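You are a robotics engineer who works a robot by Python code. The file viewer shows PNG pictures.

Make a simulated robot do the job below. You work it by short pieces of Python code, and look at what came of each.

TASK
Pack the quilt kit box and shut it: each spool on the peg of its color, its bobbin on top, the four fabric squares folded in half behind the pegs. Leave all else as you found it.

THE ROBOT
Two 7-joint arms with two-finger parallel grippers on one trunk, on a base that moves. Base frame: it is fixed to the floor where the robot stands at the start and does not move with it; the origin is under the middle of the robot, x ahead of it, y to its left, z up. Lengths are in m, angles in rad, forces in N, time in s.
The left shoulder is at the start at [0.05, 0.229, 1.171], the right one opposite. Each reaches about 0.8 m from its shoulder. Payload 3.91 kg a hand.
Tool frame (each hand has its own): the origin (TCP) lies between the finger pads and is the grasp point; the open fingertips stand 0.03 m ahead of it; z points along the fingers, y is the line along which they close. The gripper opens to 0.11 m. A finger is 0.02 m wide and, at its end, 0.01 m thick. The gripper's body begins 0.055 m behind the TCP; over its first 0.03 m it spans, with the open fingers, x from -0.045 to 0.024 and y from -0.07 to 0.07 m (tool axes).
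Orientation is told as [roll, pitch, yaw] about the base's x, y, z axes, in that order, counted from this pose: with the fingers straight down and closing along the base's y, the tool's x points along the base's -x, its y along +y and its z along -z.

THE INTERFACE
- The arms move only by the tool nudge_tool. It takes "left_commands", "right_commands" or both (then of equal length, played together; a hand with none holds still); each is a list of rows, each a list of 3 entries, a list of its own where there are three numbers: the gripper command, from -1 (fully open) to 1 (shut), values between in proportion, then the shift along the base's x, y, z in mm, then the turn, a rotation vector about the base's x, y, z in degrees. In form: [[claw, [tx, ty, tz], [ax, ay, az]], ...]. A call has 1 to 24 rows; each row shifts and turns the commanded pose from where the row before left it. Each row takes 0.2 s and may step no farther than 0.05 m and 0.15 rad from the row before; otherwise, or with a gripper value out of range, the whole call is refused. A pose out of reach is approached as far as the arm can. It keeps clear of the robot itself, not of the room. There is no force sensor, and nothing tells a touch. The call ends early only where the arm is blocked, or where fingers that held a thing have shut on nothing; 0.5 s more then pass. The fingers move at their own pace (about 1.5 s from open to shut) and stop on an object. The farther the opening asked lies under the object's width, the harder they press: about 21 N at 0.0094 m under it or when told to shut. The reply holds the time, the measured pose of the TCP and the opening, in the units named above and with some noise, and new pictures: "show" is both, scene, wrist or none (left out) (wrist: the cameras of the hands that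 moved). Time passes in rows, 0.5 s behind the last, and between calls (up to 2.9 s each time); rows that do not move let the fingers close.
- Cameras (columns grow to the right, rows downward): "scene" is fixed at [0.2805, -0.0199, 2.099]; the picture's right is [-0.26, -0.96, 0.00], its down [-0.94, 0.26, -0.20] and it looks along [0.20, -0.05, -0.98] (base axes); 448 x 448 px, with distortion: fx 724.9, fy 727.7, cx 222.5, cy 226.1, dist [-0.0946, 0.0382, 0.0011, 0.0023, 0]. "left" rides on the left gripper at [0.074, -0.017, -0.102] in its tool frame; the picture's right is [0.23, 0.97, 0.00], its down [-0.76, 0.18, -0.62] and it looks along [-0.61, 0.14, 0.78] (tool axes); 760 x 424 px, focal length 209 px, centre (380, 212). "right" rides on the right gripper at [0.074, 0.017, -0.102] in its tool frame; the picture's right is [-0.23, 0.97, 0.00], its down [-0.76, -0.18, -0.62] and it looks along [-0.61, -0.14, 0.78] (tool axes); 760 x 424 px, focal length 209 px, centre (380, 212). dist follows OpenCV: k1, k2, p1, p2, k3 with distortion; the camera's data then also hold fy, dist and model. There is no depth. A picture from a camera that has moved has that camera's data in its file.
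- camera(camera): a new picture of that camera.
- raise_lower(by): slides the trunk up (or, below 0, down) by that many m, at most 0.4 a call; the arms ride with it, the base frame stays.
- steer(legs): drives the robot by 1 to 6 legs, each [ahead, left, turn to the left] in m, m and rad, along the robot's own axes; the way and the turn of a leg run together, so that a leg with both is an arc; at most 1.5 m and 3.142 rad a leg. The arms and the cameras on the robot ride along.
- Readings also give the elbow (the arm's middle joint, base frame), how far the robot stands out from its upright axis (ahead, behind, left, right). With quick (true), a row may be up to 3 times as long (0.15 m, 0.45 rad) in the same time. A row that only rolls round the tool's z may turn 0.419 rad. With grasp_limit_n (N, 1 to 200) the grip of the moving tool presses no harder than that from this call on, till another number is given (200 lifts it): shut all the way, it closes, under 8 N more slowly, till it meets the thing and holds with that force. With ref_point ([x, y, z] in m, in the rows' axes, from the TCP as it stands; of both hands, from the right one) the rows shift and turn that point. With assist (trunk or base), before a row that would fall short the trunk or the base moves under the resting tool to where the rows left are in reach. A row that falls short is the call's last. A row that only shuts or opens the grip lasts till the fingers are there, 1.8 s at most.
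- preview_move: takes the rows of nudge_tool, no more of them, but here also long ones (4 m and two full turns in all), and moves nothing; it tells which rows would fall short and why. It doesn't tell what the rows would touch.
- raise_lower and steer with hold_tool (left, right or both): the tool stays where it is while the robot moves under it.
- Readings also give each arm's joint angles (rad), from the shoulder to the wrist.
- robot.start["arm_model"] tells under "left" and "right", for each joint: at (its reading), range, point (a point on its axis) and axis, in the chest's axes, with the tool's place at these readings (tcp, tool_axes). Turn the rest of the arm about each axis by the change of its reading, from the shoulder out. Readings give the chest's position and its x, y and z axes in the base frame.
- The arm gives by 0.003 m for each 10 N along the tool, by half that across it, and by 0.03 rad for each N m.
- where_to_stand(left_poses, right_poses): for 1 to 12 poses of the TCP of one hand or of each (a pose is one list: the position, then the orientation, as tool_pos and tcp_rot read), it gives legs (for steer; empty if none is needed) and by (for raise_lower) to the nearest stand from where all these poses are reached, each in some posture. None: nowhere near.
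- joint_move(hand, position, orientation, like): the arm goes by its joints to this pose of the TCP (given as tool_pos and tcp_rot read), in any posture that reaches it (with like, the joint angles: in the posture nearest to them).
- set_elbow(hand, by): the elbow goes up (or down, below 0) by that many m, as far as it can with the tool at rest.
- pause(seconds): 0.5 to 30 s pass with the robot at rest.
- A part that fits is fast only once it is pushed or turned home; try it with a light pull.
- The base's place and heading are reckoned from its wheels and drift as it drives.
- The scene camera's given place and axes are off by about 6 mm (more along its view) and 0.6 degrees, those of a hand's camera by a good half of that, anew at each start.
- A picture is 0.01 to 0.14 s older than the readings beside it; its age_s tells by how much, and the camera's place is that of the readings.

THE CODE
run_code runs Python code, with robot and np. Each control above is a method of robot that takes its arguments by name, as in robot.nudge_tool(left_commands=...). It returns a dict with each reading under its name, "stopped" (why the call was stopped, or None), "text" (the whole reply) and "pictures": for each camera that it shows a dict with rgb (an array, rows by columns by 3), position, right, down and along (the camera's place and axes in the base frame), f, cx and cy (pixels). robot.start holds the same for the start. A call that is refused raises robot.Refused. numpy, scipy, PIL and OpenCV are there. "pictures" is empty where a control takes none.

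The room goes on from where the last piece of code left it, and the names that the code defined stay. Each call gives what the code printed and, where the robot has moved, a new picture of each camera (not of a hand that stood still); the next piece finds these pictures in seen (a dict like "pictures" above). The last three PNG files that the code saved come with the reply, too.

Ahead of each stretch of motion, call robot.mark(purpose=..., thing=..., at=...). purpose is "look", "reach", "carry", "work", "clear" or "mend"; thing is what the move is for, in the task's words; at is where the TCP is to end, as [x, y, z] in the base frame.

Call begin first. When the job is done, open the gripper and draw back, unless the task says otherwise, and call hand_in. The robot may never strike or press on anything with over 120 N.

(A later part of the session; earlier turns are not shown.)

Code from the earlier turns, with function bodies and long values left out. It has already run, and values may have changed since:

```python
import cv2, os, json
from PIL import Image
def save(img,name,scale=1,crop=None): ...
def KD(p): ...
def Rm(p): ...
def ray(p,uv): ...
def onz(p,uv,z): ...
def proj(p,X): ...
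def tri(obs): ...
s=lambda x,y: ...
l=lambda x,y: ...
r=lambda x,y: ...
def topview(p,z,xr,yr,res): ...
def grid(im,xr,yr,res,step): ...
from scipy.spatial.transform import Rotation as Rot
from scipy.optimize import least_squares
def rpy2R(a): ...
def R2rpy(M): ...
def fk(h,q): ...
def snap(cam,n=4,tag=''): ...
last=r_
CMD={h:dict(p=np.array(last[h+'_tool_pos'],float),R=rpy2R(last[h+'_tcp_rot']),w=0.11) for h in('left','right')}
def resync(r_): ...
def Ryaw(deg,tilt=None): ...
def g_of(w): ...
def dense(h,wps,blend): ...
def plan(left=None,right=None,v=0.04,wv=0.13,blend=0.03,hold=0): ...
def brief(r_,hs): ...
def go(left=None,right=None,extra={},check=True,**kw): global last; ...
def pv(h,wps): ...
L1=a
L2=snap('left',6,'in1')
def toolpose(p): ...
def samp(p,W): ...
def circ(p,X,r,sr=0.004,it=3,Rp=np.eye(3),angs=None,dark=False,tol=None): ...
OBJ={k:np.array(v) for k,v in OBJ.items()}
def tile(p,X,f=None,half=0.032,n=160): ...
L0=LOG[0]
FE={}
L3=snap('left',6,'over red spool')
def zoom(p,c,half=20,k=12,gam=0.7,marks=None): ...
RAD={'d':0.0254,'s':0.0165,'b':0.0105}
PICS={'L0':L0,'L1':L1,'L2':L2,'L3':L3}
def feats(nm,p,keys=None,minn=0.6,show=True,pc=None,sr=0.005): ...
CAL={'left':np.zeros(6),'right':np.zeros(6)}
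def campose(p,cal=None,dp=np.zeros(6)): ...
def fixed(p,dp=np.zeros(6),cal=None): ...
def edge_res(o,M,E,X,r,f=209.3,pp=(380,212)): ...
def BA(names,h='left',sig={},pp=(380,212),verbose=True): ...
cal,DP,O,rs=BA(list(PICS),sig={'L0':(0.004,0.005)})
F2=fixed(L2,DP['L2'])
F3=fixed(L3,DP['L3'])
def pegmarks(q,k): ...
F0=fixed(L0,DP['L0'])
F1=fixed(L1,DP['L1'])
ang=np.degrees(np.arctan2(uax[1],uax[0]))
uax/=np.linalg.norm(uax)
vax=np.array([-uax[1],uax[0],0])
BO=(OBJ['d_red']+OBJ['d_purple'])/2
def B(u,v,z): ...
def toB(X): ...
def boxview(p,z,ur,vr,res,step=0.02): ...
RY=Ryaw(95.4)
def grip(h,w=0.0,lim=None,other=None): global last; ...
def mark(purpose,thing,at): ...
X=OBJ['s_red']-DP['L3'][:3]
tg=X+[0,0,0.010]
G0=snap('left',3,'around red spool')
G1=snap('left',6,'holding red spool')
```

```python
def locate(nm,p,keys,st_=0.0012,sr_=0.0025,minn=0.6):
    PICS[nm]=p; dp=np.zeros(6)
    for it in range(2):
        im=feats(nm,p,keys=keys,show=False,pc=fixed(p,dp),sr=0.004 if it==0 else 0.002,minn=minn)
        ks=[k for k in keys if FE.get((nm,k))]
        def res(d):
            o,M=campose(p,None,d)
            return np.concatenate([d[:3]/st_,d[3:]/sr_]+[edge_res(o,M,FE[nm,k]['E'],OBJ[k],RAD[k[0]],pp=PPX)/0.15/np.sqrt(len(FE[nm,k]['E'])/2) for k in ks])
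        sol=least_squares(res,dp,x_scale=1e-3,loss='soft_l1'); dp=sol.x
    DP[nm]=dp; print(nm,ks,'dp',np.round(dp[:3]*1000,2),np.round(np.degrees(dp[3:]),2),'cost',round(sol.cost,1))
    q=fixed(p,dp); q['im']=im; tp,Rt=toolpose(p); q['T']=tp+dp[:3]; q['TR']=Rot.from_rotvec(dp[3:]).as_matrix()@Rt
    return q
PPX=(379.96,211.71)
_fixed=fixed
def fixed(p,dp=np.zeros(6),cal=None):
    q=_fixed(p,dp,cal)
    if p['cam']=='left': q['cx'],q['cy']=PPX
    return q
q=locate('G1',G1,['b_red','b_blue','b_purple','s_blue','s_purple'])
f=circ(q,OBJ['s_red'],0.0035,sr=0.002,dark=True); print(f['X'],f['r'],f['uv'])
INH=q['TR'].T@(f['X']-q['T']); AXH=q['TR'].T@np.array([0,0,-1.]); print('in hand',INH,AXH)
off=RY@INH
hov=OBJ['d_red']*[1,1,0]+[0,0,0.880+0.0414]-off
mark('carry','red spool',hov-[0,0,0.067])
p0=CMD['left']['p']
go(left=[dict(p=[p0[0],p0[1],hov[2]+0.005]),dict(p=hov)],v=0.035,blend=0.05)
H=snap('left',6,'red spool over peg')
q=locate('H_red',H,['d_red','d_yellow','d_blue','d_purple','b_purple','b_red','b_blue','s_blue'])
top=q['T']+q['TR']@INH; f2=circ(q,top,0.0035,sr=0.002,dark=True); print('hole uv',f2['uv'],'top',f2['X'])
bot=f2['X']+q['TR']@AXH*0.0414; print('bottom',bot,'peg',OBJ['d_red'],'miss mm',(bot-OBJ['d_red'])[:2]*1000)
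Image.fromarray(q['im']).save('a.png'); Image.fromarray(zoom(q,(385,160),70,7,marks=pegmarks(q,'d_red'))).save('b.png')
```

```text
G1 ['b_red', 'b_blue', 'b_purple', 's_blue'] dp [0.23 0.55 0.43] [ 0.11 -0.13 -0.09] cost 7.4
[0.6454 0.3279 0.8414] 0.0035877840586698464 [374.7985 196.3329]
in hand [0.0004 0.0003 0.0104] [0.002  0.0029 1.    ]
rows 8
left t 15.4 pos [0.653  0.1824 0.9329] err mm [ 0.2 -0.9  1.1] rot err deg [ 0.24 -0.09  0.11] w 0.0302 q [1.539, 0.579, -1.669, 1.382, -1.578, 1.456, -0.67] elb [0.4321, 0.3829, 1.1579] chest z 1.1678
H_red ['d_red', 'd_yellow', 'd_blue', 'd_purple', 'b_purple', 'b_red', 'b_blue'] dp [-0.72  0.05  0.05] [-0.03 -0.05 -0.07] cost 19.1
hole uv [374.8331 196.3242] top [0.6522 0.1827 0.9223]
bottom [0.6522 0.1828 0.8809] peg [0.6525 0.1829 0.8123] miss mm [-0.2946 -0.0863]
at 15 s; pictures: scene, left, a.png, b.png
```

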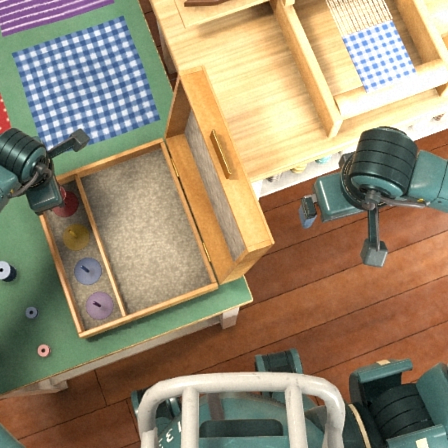

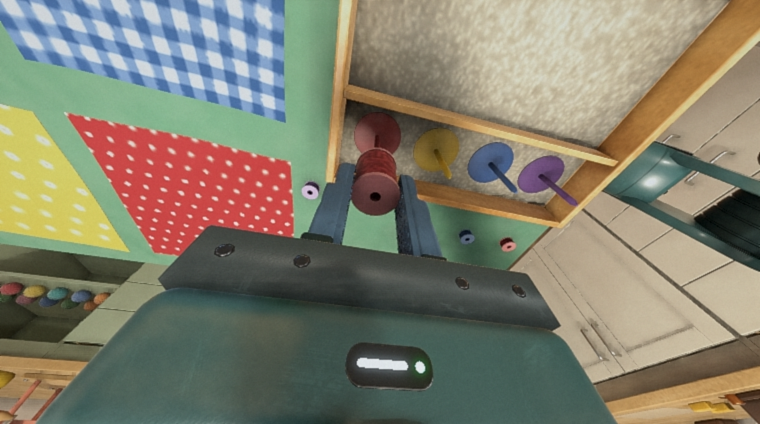

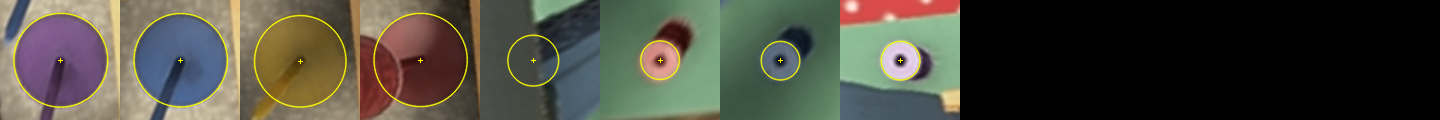

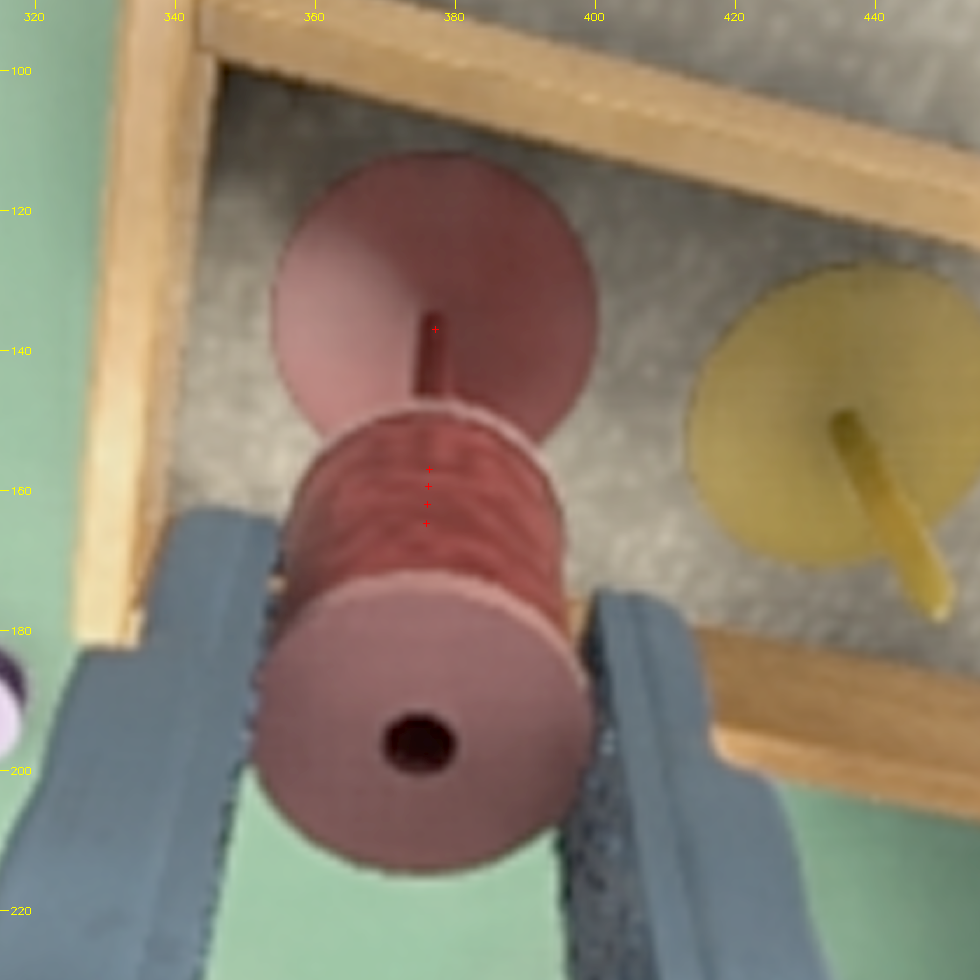

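```python
Image.fromarray(np.hstack([zoom(q,proj(q,OBJ[k]+[0,0,.035]),25,10,marks=pegmarks(q,k)) for k in('d_yellow','d_blue','d_purple')])).save('a.png')
p0=CMD['left']['p'].copy()
go(left=[dict(p=p0+[0.0004,-0.0004,-0.008]),dict(p=p0+[0.0004,-0.0004,-0.022])],v=0.008,blend=0)
def chk(nm,col,keys,hgt=0.0414,n=4):
    H=snap('left',n,nm); q=locate(nm,H,keys)
    top=q['T']+q['TR']@INH; f2=circ(q,top,0.0035,sr=0.002,dark=True)
    if f2 is None: print('no hole fit'); return q,None
    bot=f2['X']+q['TR']@AXH*hgt; miss=(bot-OBJ['d_'+col])[:2]
    print('hole uv',f2['uv'],'r',round(f2['r'],4),'bottom',bot,'miss mm',miss*1000)
    Image.fromarray(zoom(q,(380,175),70,6,marks=pegmarks(q,'d_'+col))).save('b.png'); return q,miss
q,miss=chk('E_red','red',['d_yellow','d_blue','d_purple','b_purple','b_red','b_blue'])
```

```text
rows 4
left t 16.5 pos [0.6538 0.1829 0.9099] err mm [ 0.6 -0.   0.1] rot err deg [ 0.24 -0.09  0.17] w 0.0302 q [1.501, 0.571, -1.681, 1.365, -1.6, 1.417, -0.675] elb [0.432, 0.3801, 1.147] chest z 1.1678
E_red ['d_blue', 'd_purple', 'b_purple', 'b_red', 'b_blue'] dp [-0.88  0.24  0.18] [-0.08 -0.16 -0.14] cost 11.0
hole uv [374.8356 196.3246] r 0.0036 bottom [0.6527 0.1832 0.8584] miss mm [0.2871 0.3212]
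at 17 s; pictures: scene, left, a.png, b.png
```

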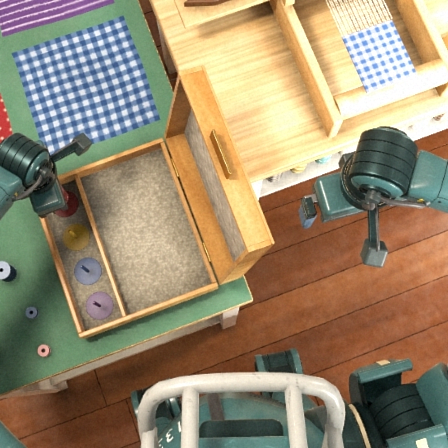

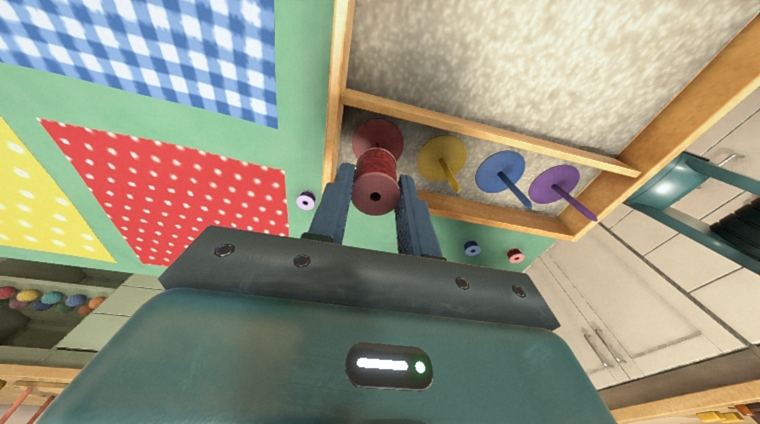

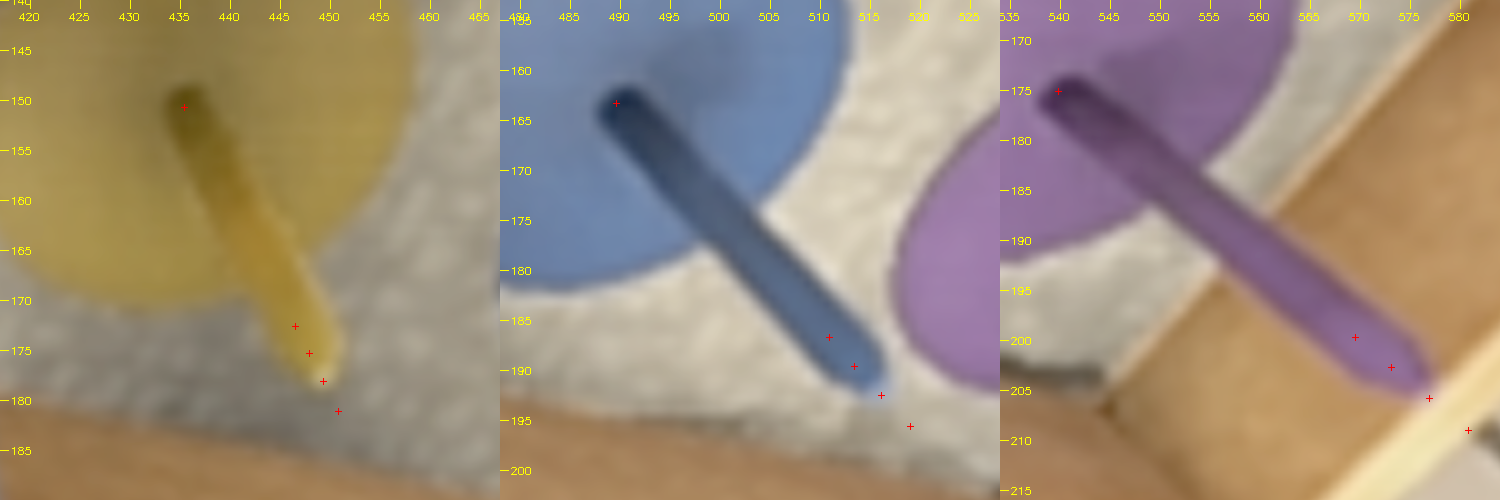

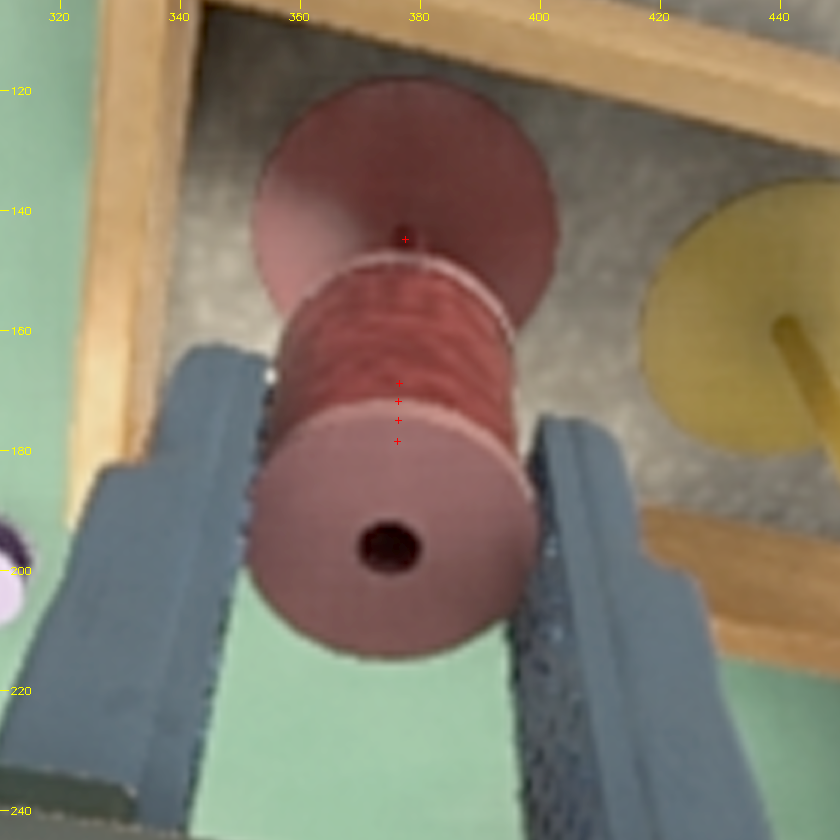

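```python
p0=CMD['left']['p'].copy()
go(left=[dict(p=p0+[-0.0003,-0.0002,-0.0452])],v=0.016,blend=0)
q,miss=chk('D_red','red',['d_yellow','d_blue','d_purple','b_purple'],n=2)
def leave_to(thing,X,w0,w1,zc=0.915,ztip=0.010,R=None):
    p0=CMD['left']['p'].copy()
    mark('clear',PREV,[p0[0],p0[1],zc]); grip('left',w0)
    tg=np.array(X)+[0,0,ztip]; mark('reach',thing,tg); R=RY if R is None else R
    go(left=[dict(p=[p0[0],p0[1],zc+0.012],v=0.03,b=0.022),dict(p=[tg[0],tg[1],zc],w=w1,R=R,b=0.025),dict(p=tg,v=0.022)])
PREV='red spool'
leave_to('yellow spool',OBJ['s_yellow'],0.039,0.05)
G0=snap('left',4,'around yellow spool')
q=locate('G0y',G0,['b_red','b_blue','b_yellow','s_blue','s_purple','s_yellow'])
print('spool in tool',q['TR'].T@(OBJ['s_yellow']-q['T'])); Image.fromarray(q['im']).save('a.png')
```

```text
rows 4
left t 17.7 pos [0.6531 0.1819 0.8653] err mm [ 0.2 -0.8  0.7] rot err deg [ 0.12 -0.1   0.11] w 0.0302 q [1.426, 0.55, -1.703, 1.321, -1.644, 1.339, -0.686] elb [0.433, 0.3739, 1.126] chest z 1.1678
D_red ['d_yellow', 'd_blue', 'd_purple', 'b_purple'] dp [-0.36  0.66  0.48] [-0.13 -0.08 -0.14] cost 25.0
hole uv [374.8117 196.4652] r 0.0038 bottom [0.6524 0.1827 0.814 ] miss mm [-0.0218 -0.1249]
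left t 18.3 pos [0.6531 0.182  0.8653] err mm [ 0.2 -0.7  0.7] rot err deg [ 0.12 -0.1   0.11] w 0.0392 q [1.426, 0.55, -1.703, 1.321, -1.644, 1.339, -0.686] elb [0.4329, 0.3751, 1.1259] chest z 1.1678
rows 13
left t 21.3 pos [0.5002 0.3966 0.8514] err mm [ 0.5 -0.5 -0. ] rot err deg [-0.24  0.09  0.11] w 0.0491 q [1.405, 1.332, -1.801, 1.848, -1.719, 1.206, -0.929] elb [0.2521, 0.5262, 1.1511] chest z 1.171
G0y ['b_red', 'b_yellow', 's_purple', 's_yellow'] dp [0.45 1.03 0.3 ] [ 0.1   0.08 -0.04] cost 9.9
spool in tool [0.0009 0.001  0.0104]
at 21 s; pictures: scene, left, b.png, a.png
```

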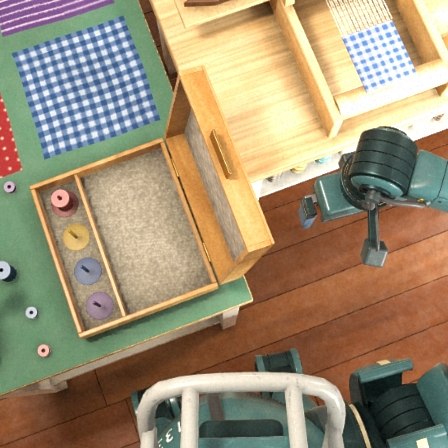

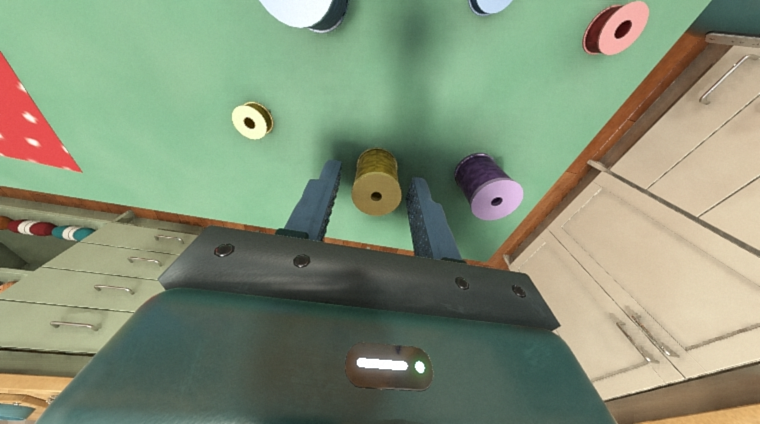

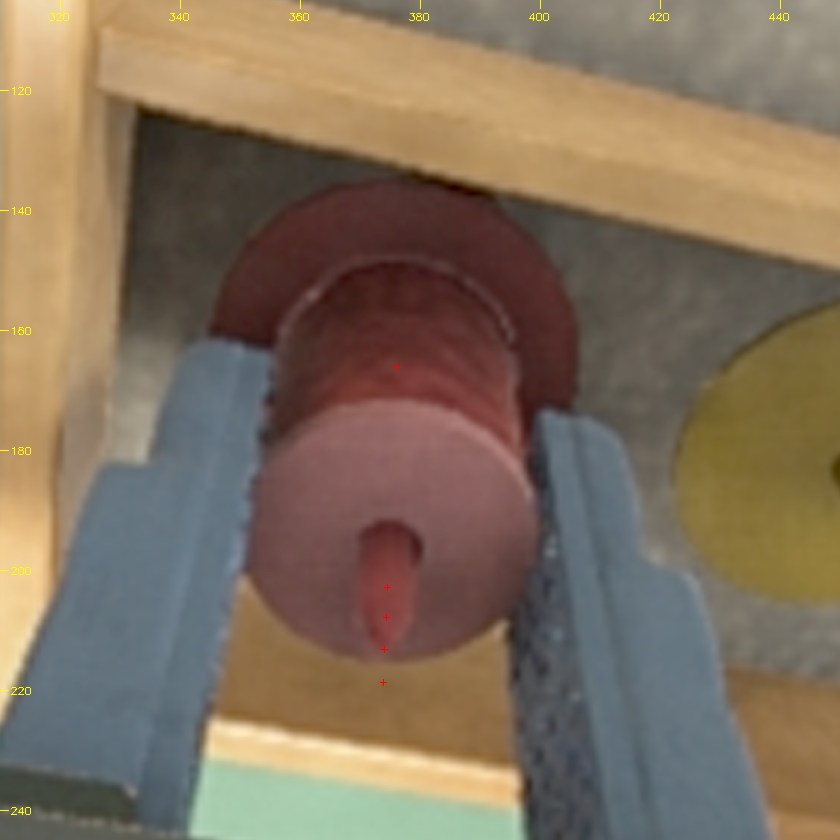

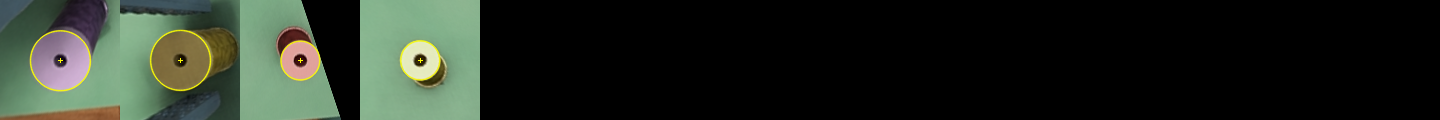

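```python
HG={'s':0.0414,'b':0.0111}
def take(key,keys,lim=8):
    global INH,AXH,UV0
    grip('left',0.0,lim)
    G=snap('left',6,'holding '+key); q=locate('G_'+key,G,keys)
    f=circ(q,OBJ[key],0.0035,sr=0.002,dark=True); UV0=f['uv']
    INH=q['TR'].T@(f['X']-q['T']); AXH=q['TR'].T@np.array([0,0,-1.]); print('uv',f['uv'],'r',round(f['r'],4),'in hand',INH,AXH)
def hover(key,thing,keys,zb=0.881,R=None,dxy=(0,0)):
    R=RY if R is None else R
    col=key[2:]; hov=OBJ['d_'+col]*[1,1,0]+[dxy[0],dxy[1],zb+HG[key[0]]]-R@INH
    mark('carry',thing,hov-[0,0,zb-(0.8133 if key[0]=='s' else 0.855)])
    p0=CMD['left']['p']
    go(left=[dict(p=[p0[0],p0[1],hov[2]+0.01]),dict(p=hov+[0,0,0.01],b=0.012,R=R),dict(p=hov,v=0.015)],v=0.04,blend=0.05)
    q,miss=chk('H_'+key,col,keys,HG[key[0]],6)
    e=np.array(last['left_tool_pos'])-CMD['left']['p']
    Image.fromarray(q['im']).save('a.png')
    return q,miss,e
take('s_yellow',['b_red','b_yellow','s_purple'])
q,miss,e=hover('s_yellow','yellow spool',['d_red','d_yellow','d_blue','d_purple','b_purple','b_red','b_blue'])
```

```text
left t 22.8 pos [0.4999 0.3967 0.8521] err mm [ 0.2 -0.4  0.7] rot err deg [-0.01  0.11 -0.  ] w 0.0314 q [1.403, 1.333, -1.798, 1.85, -1.723, 1.21, -0.925] elb [0.2521, 0.5262, 1.1511] chest z 1.1709
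G_s_yellow ['b_red', 'b_yellow', 's_purple'] dp [0.69 0.76 0.21] [ 0.06  0.14 -0.03] cost 4.3
uv [374.9058 195.1543] r 0.0036 in hand [0.0009 0.0003 0.0111] [ 0.0021 -0.0037  1.    ]
rows 10
left t 25.2 pos [0.5881 0.1771 0.9334] err mm [ 0.5 -0.6 -0.1] rot err deg [ 0.11  0.01 -0.  ] w 0.0314 q [1.527, 0.709, -1.662, 1.702, -1.62, 1.459, -0.478] elb [0.41, 0.4158, 1.158] chest z 1.1709
H_s_yellow ['d_red', 'd_yellow', 'd_blue', 'd_purple', 'b_purple', 'b_red'] dp [-0.03 -0.11 -0.16] [-0.14  0.14 -0.  ] cost 19.4
hole uv [375.0207 195.1187] r 0.0036 bottom [0.5879 0.1766 0.881 ] miss mm [ 0.473  -0.2553]
at 25 s; pictures: scene, left, b.png, a.png
```

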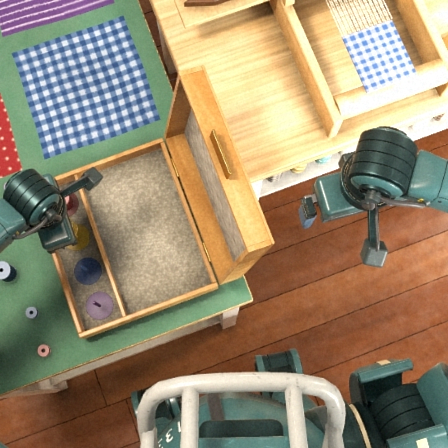

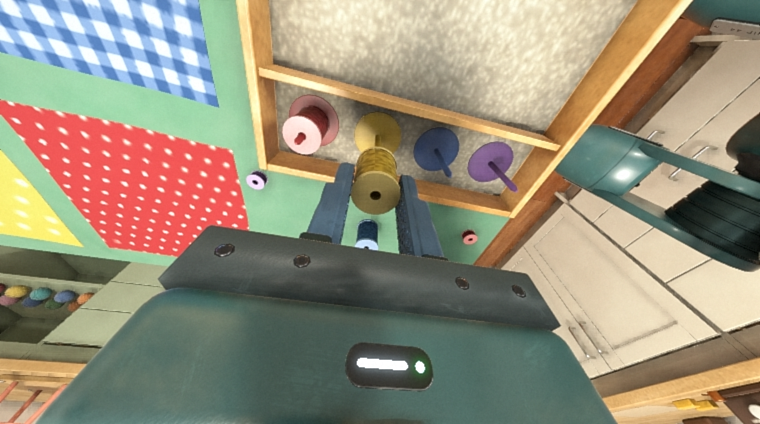

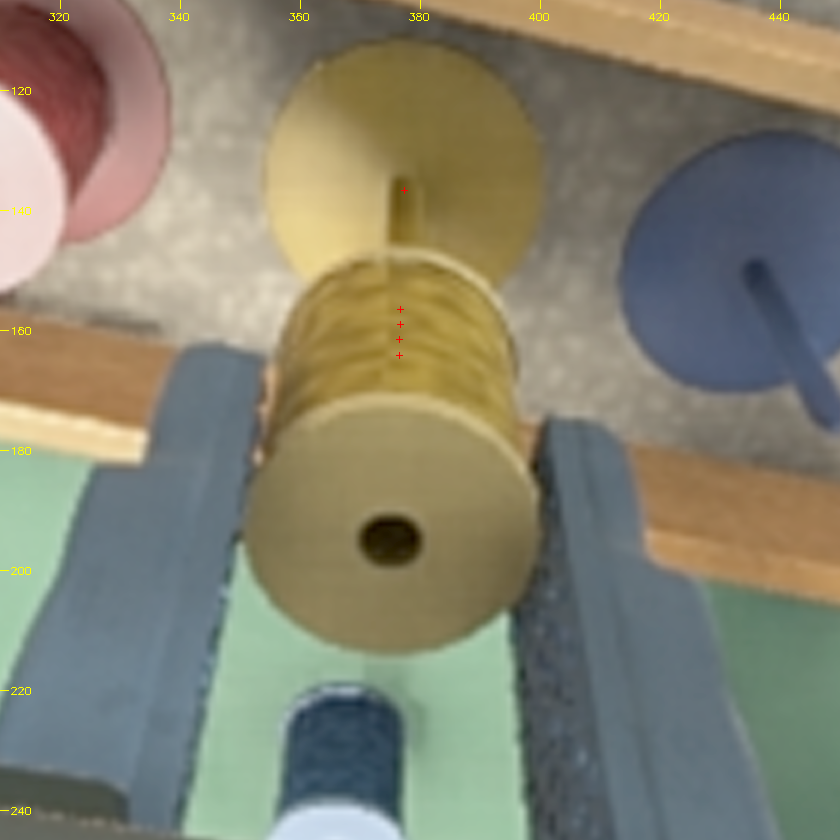

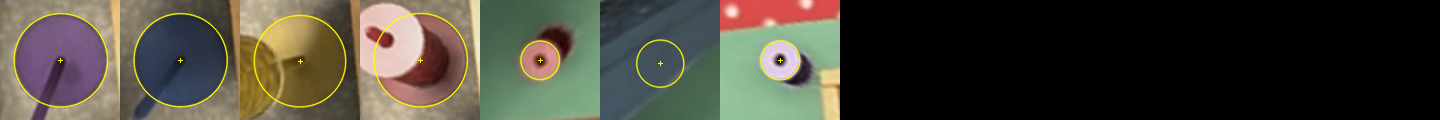

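```python
def insert(key,miss,keys,dz,dz1=0.02):
    p0=CMD['left']['p'].copy(); c=np.r_[-miss,0]*0.9
    go(left=[dict(p=p0+c+[0,0,-0.006],v=0.008),dict(p=p0+c+[0,0,-dz1],v=0.008),dict(p=p0+c+[0,0,-dz],v=0.016)],blend=0)
    q,m=chk('D_'+key,key[2:],keys,HG[key[0]],3)
    f=circ(q,q['T']+q['TR']@INH,RAD[key[0]],sr=0.003); print('flange shift mm',(f['X']-q['T']-q['TR']@INH)*1000,f['n'])
    return np.linalg.norm((f['X']-q['T']-q['TR']@INH))
sh=insert('s_yellow',miss,['d_blue','d_purple','b_purple','d_red'],0.0675)
assert sh<0.001
PREV='yellow spool'
leave_to('blue spool',OBJ['s_blue']-[0.0007,0.0003,0],0.040,0.05)
G0=snap('left',4,'around blue spool')
q=locate('G0b',G0,['b_red','b_blue','b_purple','s_blue','s_purple'])
print('spool in tool',q['TR'].T@(OBJ['s_blue']-q['T']))
```

```text
rows 7
left t 27.0 pos [0.588  0.1773 0.8661] err mm [ 0.8 -0.7  0.1] rot err deg [0.   0.   0.11] w 0.0314 q [1.419, 0.681, -1.726, 1.644, -1.71, 1.332, -0.487] elb [0.4119, 0.4092, 1.13] chest z 1.171
D_s_yellow ['d_blue', 'd_purple', 'b_purple'] dp [-0.77  0.69 -0.05] [-0.07 -0.03 -0.2 ] cost 8.5
hole uv [374.3071 193.4968] r 0.0025 bottom [0.588  0.1764 0.8134] miss mm [ 0.5614 -0.4239]
flange shift mm [ 0.249  -0.9603 -0.    ] 0.625
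left t 27.6 pos [0.5879 0.1772 0.8661] err mm [ 0.7 -0.8  0.1] rot err deg [0.   0.   0.11] w 0.0403 q [1.419, 0.681, -1.726, 1.644, -1.71, 1.332, -0.487] elb [0.4119, 0.4092, 1.13] chest z 1.171
rows 10
left t 30.0 pos [0.5581 0.3139 0.8518] err mm [ 0.6 -0.   0.4] rot err deg [-0.11 -0.01 -0.  ] w 0.0493 q [1.393, 1.044, -1.745, 1.737, -1.717, 1.262, -0.754] elb [0.331, 0.4882, 1.1359] chest z 1.1698
G0b ['b_red', 'b_blue', 'b_purple'] dp [0.2  0.42 0.24] [-0.01  0.02 -0.08] cost 2.4
spool in tool [0.0006 0.0001 0.011 ]
at 30 s; pictures: scene, left, b.png
```

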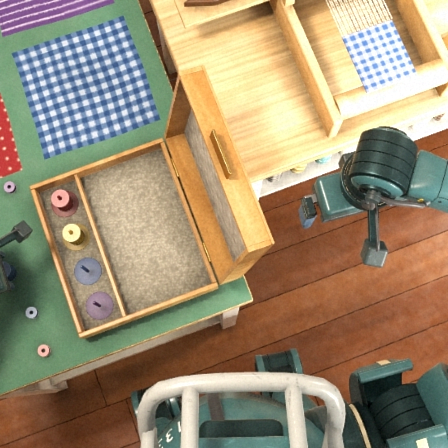

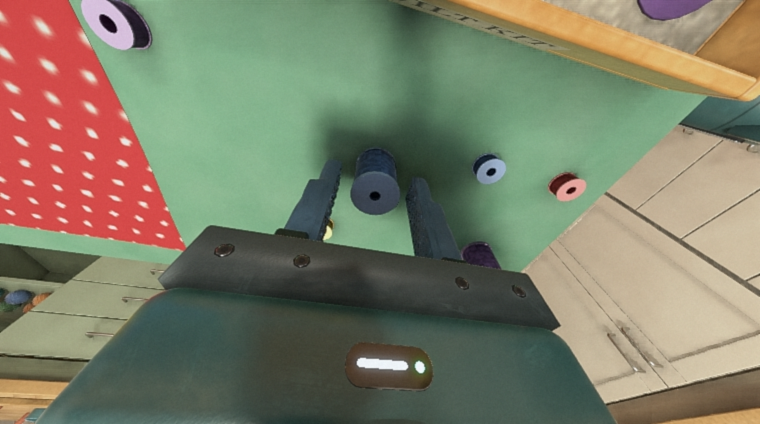

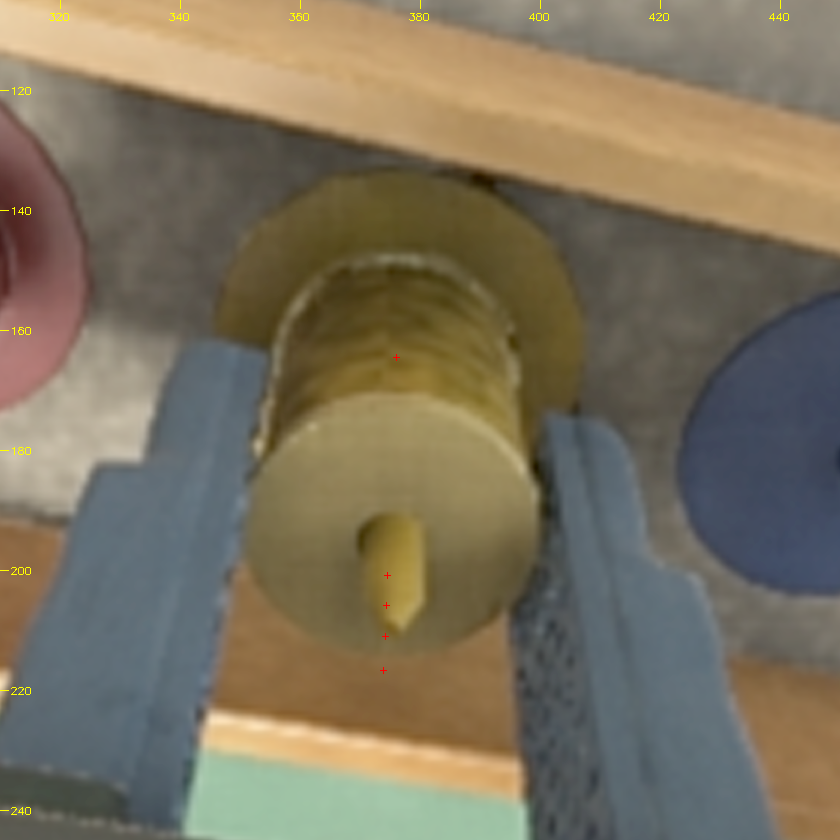

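```python
take('s_blue',['b_red','b_blue','b_purple'])
q,miss,e=hover('s_blue','blue spool',['d_red','d_yellow','d_blue','d_purple','b_purple','b_red','b_blue'],dxy=(-0.0004,0.0003))
```

```text
left t 31.3 pos [0.5581 0.314  0.8518] err mm [0.6 0.1 0.4] rot err deg [-0.11 -0.01 -0.  ] w 0.0309 q [1.393, 1.045, -1.745, 1.737, -1.719, 1.262, -0.754] elb [0.331, 0.4882, 1.1359] chest z 1.1698
G_s_blue ['b_red', 'b_blue', 'b_purple'] dp [0.14 0.47 0.05] [-0.    0.   -0.08] cost 2.1
uv [374.8743 195.8234] r 0.0036 in hand [0.0006 0.0004 0.0108] [-0.001   0.0005  1.    ]
rows 8
left t 33.2 pos [0.5225 0.1705 0.9335] err mm [ 0.4 -1.   0.3] rot err deg [ 0.13 -0.16 -0.12] w 0.0309 q [1.536, 0.801, -1.688, 1.981, -1.655, 1.45, -0.291] elb [0.3911, 0.4379, 1.1609] chest z 1.1718
H_s_blue ['d_red', 'd_yellow', 'd_blue', 'd_purple', 'b_purple', 'b_blue'] dp [-0.34 -0.01 -0.2 ] [-0.2   0.16 -0.04] cost 21.5
hole uv [374.9249 195.8226] r 0.0036 bottom [0.5218 0.1704 0.8814] miss mm [-0.3462 -0.1281]
at 33 s; pictures: scene, left, b.png, a.png
```

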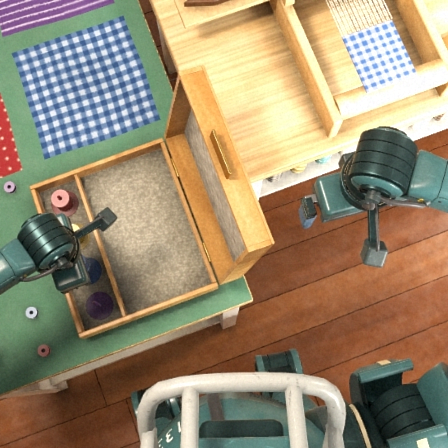

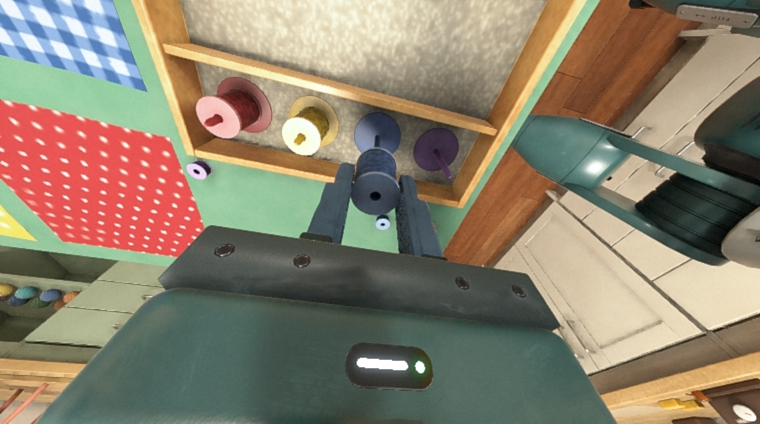

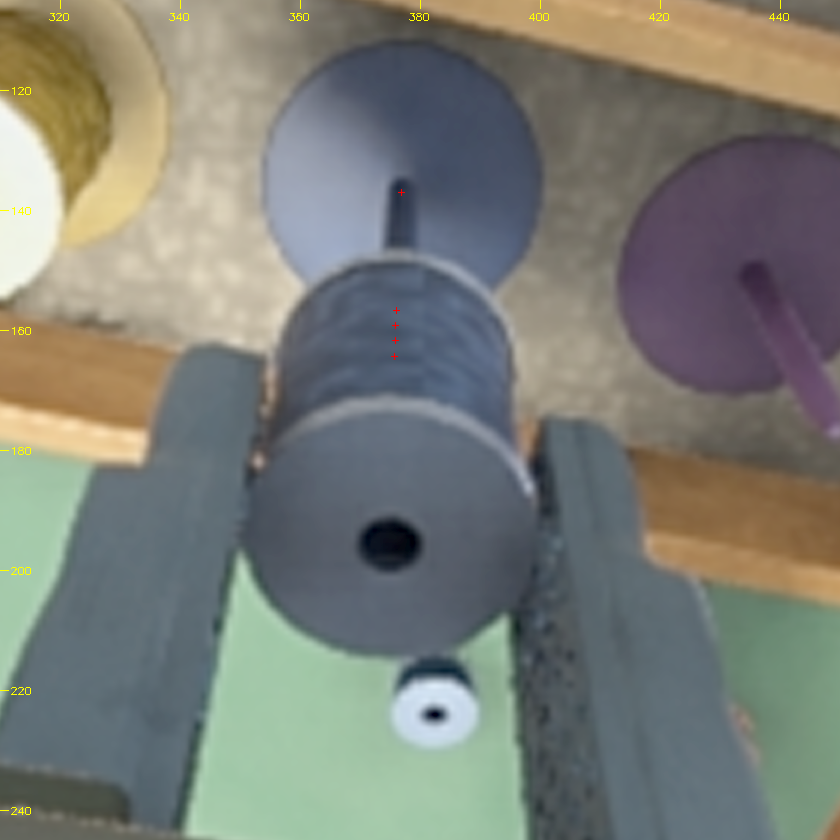

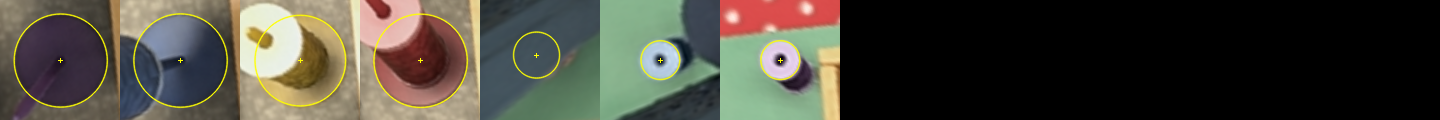

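```python
sh=insert('s_blue',miss*0.5,['d_purple','b_purple','d_red','d_yellow'],0.0678)
assert sh<0.0015
PREV='blue spool'
leave_to('purple spool',OBJ['s_purple']-[0.001,0.0005,0],0.040,0.05)
G0=snap('left',4,'around purple spool')
q=locate('G0p',G0,['b_red','b_blue','b_yellow','b_purple','s_purple'])
print('spool in tool',q['TR'].T@(OBJ['s_purple']-q['T']))
```

```text
rows 7
left t 35.0 pos [0.5227 0.1705 0.8655] err mm [ 0.5 -1.   0.1] rot err deg [ 0.02 -0.17 -0.  ] w 0.0309 q [1.405, 0.773, -1.751, 1.916, -1.791, 1.335, -0.297] elb [0.3929, 0.432, 1.1293] chest z 1.1719
D_s_blue ['d_purple', 'b_purple', 'd_red'] dp [-0.27  1.06  0.15] [-0.52  0.08 -0.08] cost 8.4
hole uv [374.8854 195.7236] r 0.0036 bottom [0.5225 0.1709 0.8133] miss mm [0.3177 0.3951]
flange shift mm [ 0.2335 -0.9111 -0.    ] 0.6527777777777778
left t 35.6 pos [0.5227 0.1705 0.8655] err mm [ 0.5 -1.   0.1] rot err deg [ 0.02 -0.17 -0.  ] w 0.04 q [1.405, 0.773, -1.751, 1.916, -1.791, 1.335, -0.297] elb [0.3929, 0.432, 1.1293] chest z 1.1718
rows 12
left t 38.4 pos [0.4236 0.3754 0.8507] err mm [ 0.4 -0.3 -0.7] rot err deg [-0.11 -0.01 -0.12] w 0.05 q [1.353, 1.51, -1.813, 2.149, -1.847, 1.194, -0.785] elb [0.198, 0.538, 1.156] chest z 1.1686
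G0p ['b_red', 'b_yellow', 's_purple'] dp [0.61 0.54 0.66] [ 0.06  0.24 -0.05] cost 6.4
spool in tool [0.0003 0.0001 0.0101]
at 38 s; pictures: scene, left, b.png
```

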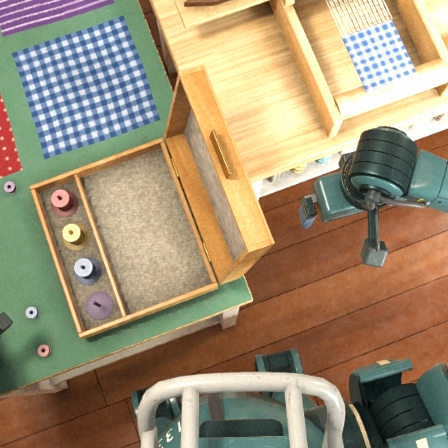

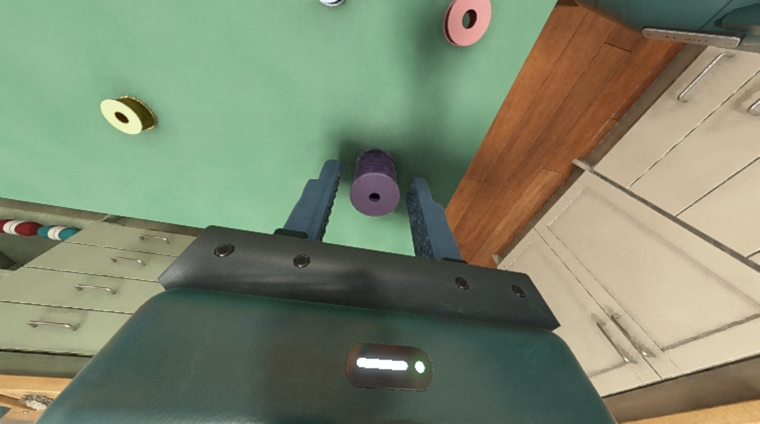

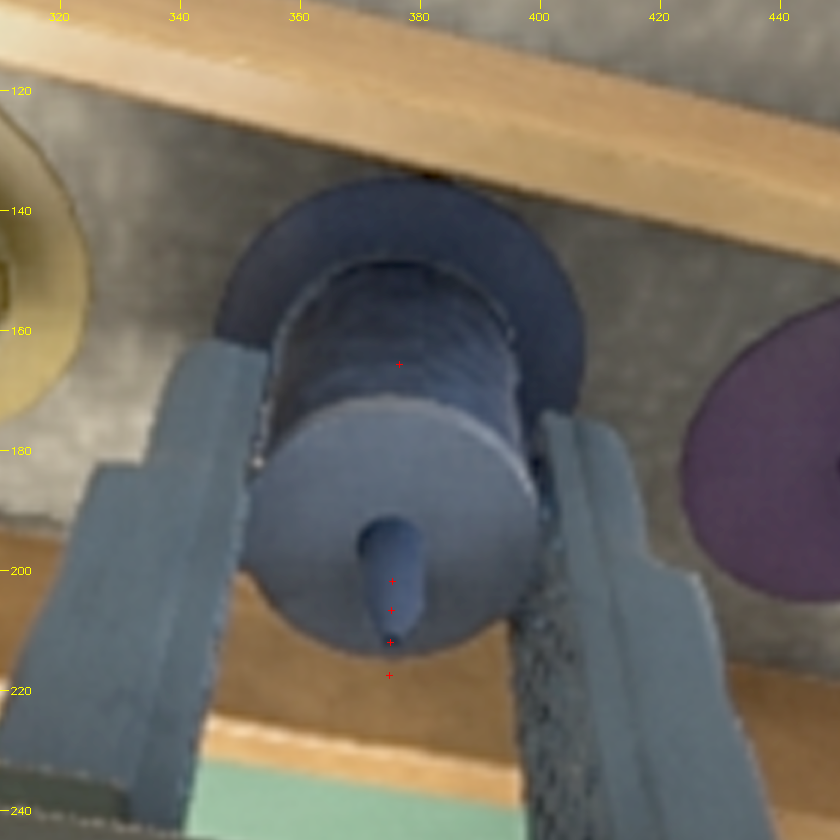

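```python
take('s_purple',['b_red','b_yellow'])
q,miss,e=hover('s_purple','purple spool',['d_red','d_yellow','d_blue','d_purple','b_purple','b_red','b_blue'],dxy=(-0.0003,0.0003))
```

```text
left t 39.8 pos [0.4237 0.3753 0.8516] err mm [ 0.5 -0.4  0.2] rot err deg [-0.05 -0.12 -0.  ] w 0.0312 q [1.353, 1.513, -1.812, 2.15, -1.845, 1.196, -0.785] elb [0.1972, 0.5377, 1.1559] chest z 1.1686
G_s_purple ['b_red', 'b_yellow'] dp [0.4  0.62 0.  ] [-0.02  0.04 -0.04] cost 1.8
uv [374.7396 196.1819] r 0.0036 in hand [0.0005 0.0003 0.0105] [-0.0022  0.0003  1.    ]
rows 10
left t 42.2 pos [0.4573 0.1643 0.9336] err mm [ 0.4 -0.9  0.7] rot err deg [-0.08 -0.35 -0.12] w 0.0312 q [1.524, 0.864, -1.693, 2.227, -1.696, 1.463, -0.106] elb [0.3781, 0.4521, 1.1579] chest z 1.1702
H_s_purple ['d_red', 'd_yellow', 'd_blue', 'd_purple', 'b_purple', 'b_red'] dp [-0.13  0.23 -0.07] [-0.3   0.3   0.01] cost 22.8
hole uv [374.8055 196.1274] r 0.0036 bottom [0.457  0.1643 0.8816] miss mm [ 0.0773 -0.0865]
at 42 s; pictures: scene, left, b.png, a.png
```

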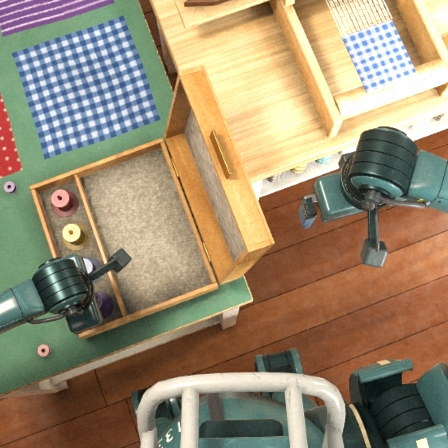

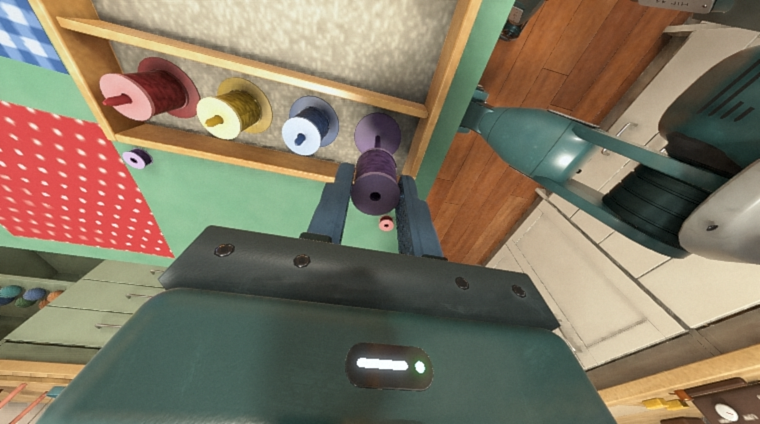

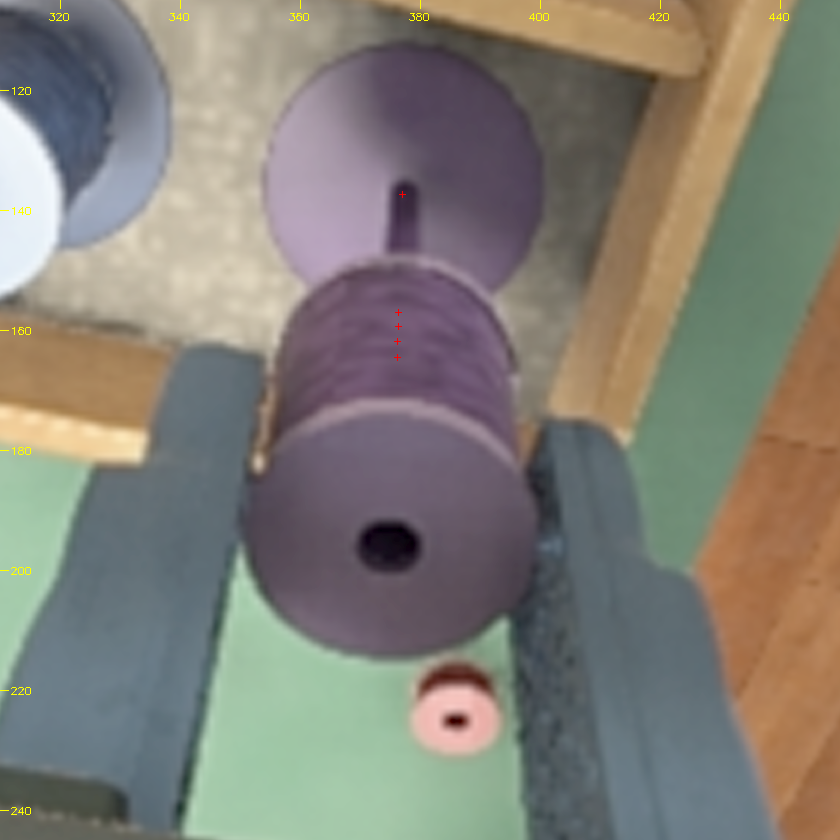

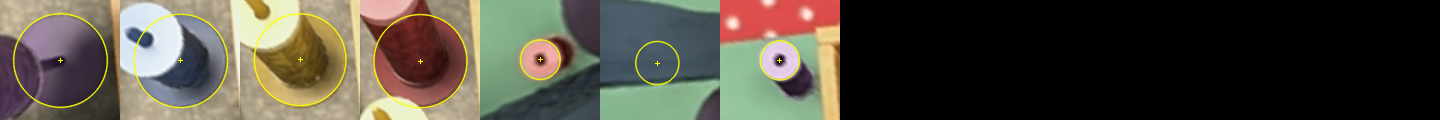

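```python
sh=insert('s_purple',miss*0.5,['d_blue','b_purple','d_red','d_yellow'],0.0678)
assert sh<0.0015
PREV='purple spool'
leave_to('red bobbin',OBJ['b_red']-[0.0006,0.0003,0],0.040,0.036,ztip=0.0212)
G0=snap('left',4,'around red bobbin')
q=locate('G0br',G0,['b_red','b_blue','b_yellow','b_purple'])
print('bobbin in tool',q['TR'].T@(OBJ['b_red']-q['T']))
Image.fromarray(zoom(q,(378,175),50,8)).save('a.png')
```

```text
rows 7
left t 43.9 pos [0.4578 0.1643 0.8649] err mm [ 1.  -1.  -0.2] rot err deg [-0.09 -0.24 -0.  ] w 0.0312 q [1.403, 0.834, -1.801, 2.159, -1.871, 1.34, -0.105] elb [0.381, 0.4461, 1.1281] chest z 1.1701
D_s_purple ['d_blue', 'b_purple'] dp [ 0.37  1.08 -1.01] [-0.06  0.25 -0.07] cost 4.0
hole uv [374.1701 195.5198] r 0.0032 bottom [0.4583 0.1651 0.8122] miss mm [1.4132 0.6677]
flange shift mm [-0.1129 -0.9332  0.    ] 0.5416666666666666
left t 44.5 pos [0.4578 0.1644 0.8649] err mm [ 1.  -0.9 -0.2] rot err deg [-0.01  0.11 -0.  ] w 0.0402 q [1.403, 0.833, -1.801, 2.154, -1.864, 1.344, -0.108] elb [0.381, 0.4461, 1.1281] chest z 1.1701
rows 10
left t 46.9 pos [0.406  0.2784 0.8324] err mm [ 0.6 -0.8  0.1] rot err deg [-0.11 -0.01  0.11] w 0.0372 q [1.314, 1.265, -1.894, 2.281, -2.021, 1.206, -0.363] elb [0.2681, 0.519, 1.137] chest z 1.1718
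G0br ['b_red', 'b_blue', 'b_yellow'] dp [-0.    0.73  0.59] [-0.08  0.36 -0.06] cost 6.2
bobbin in tool [ 0.0003 -0.0001  0.0217]
at 47 s; pictures: scene, left, b.png, a.png
```

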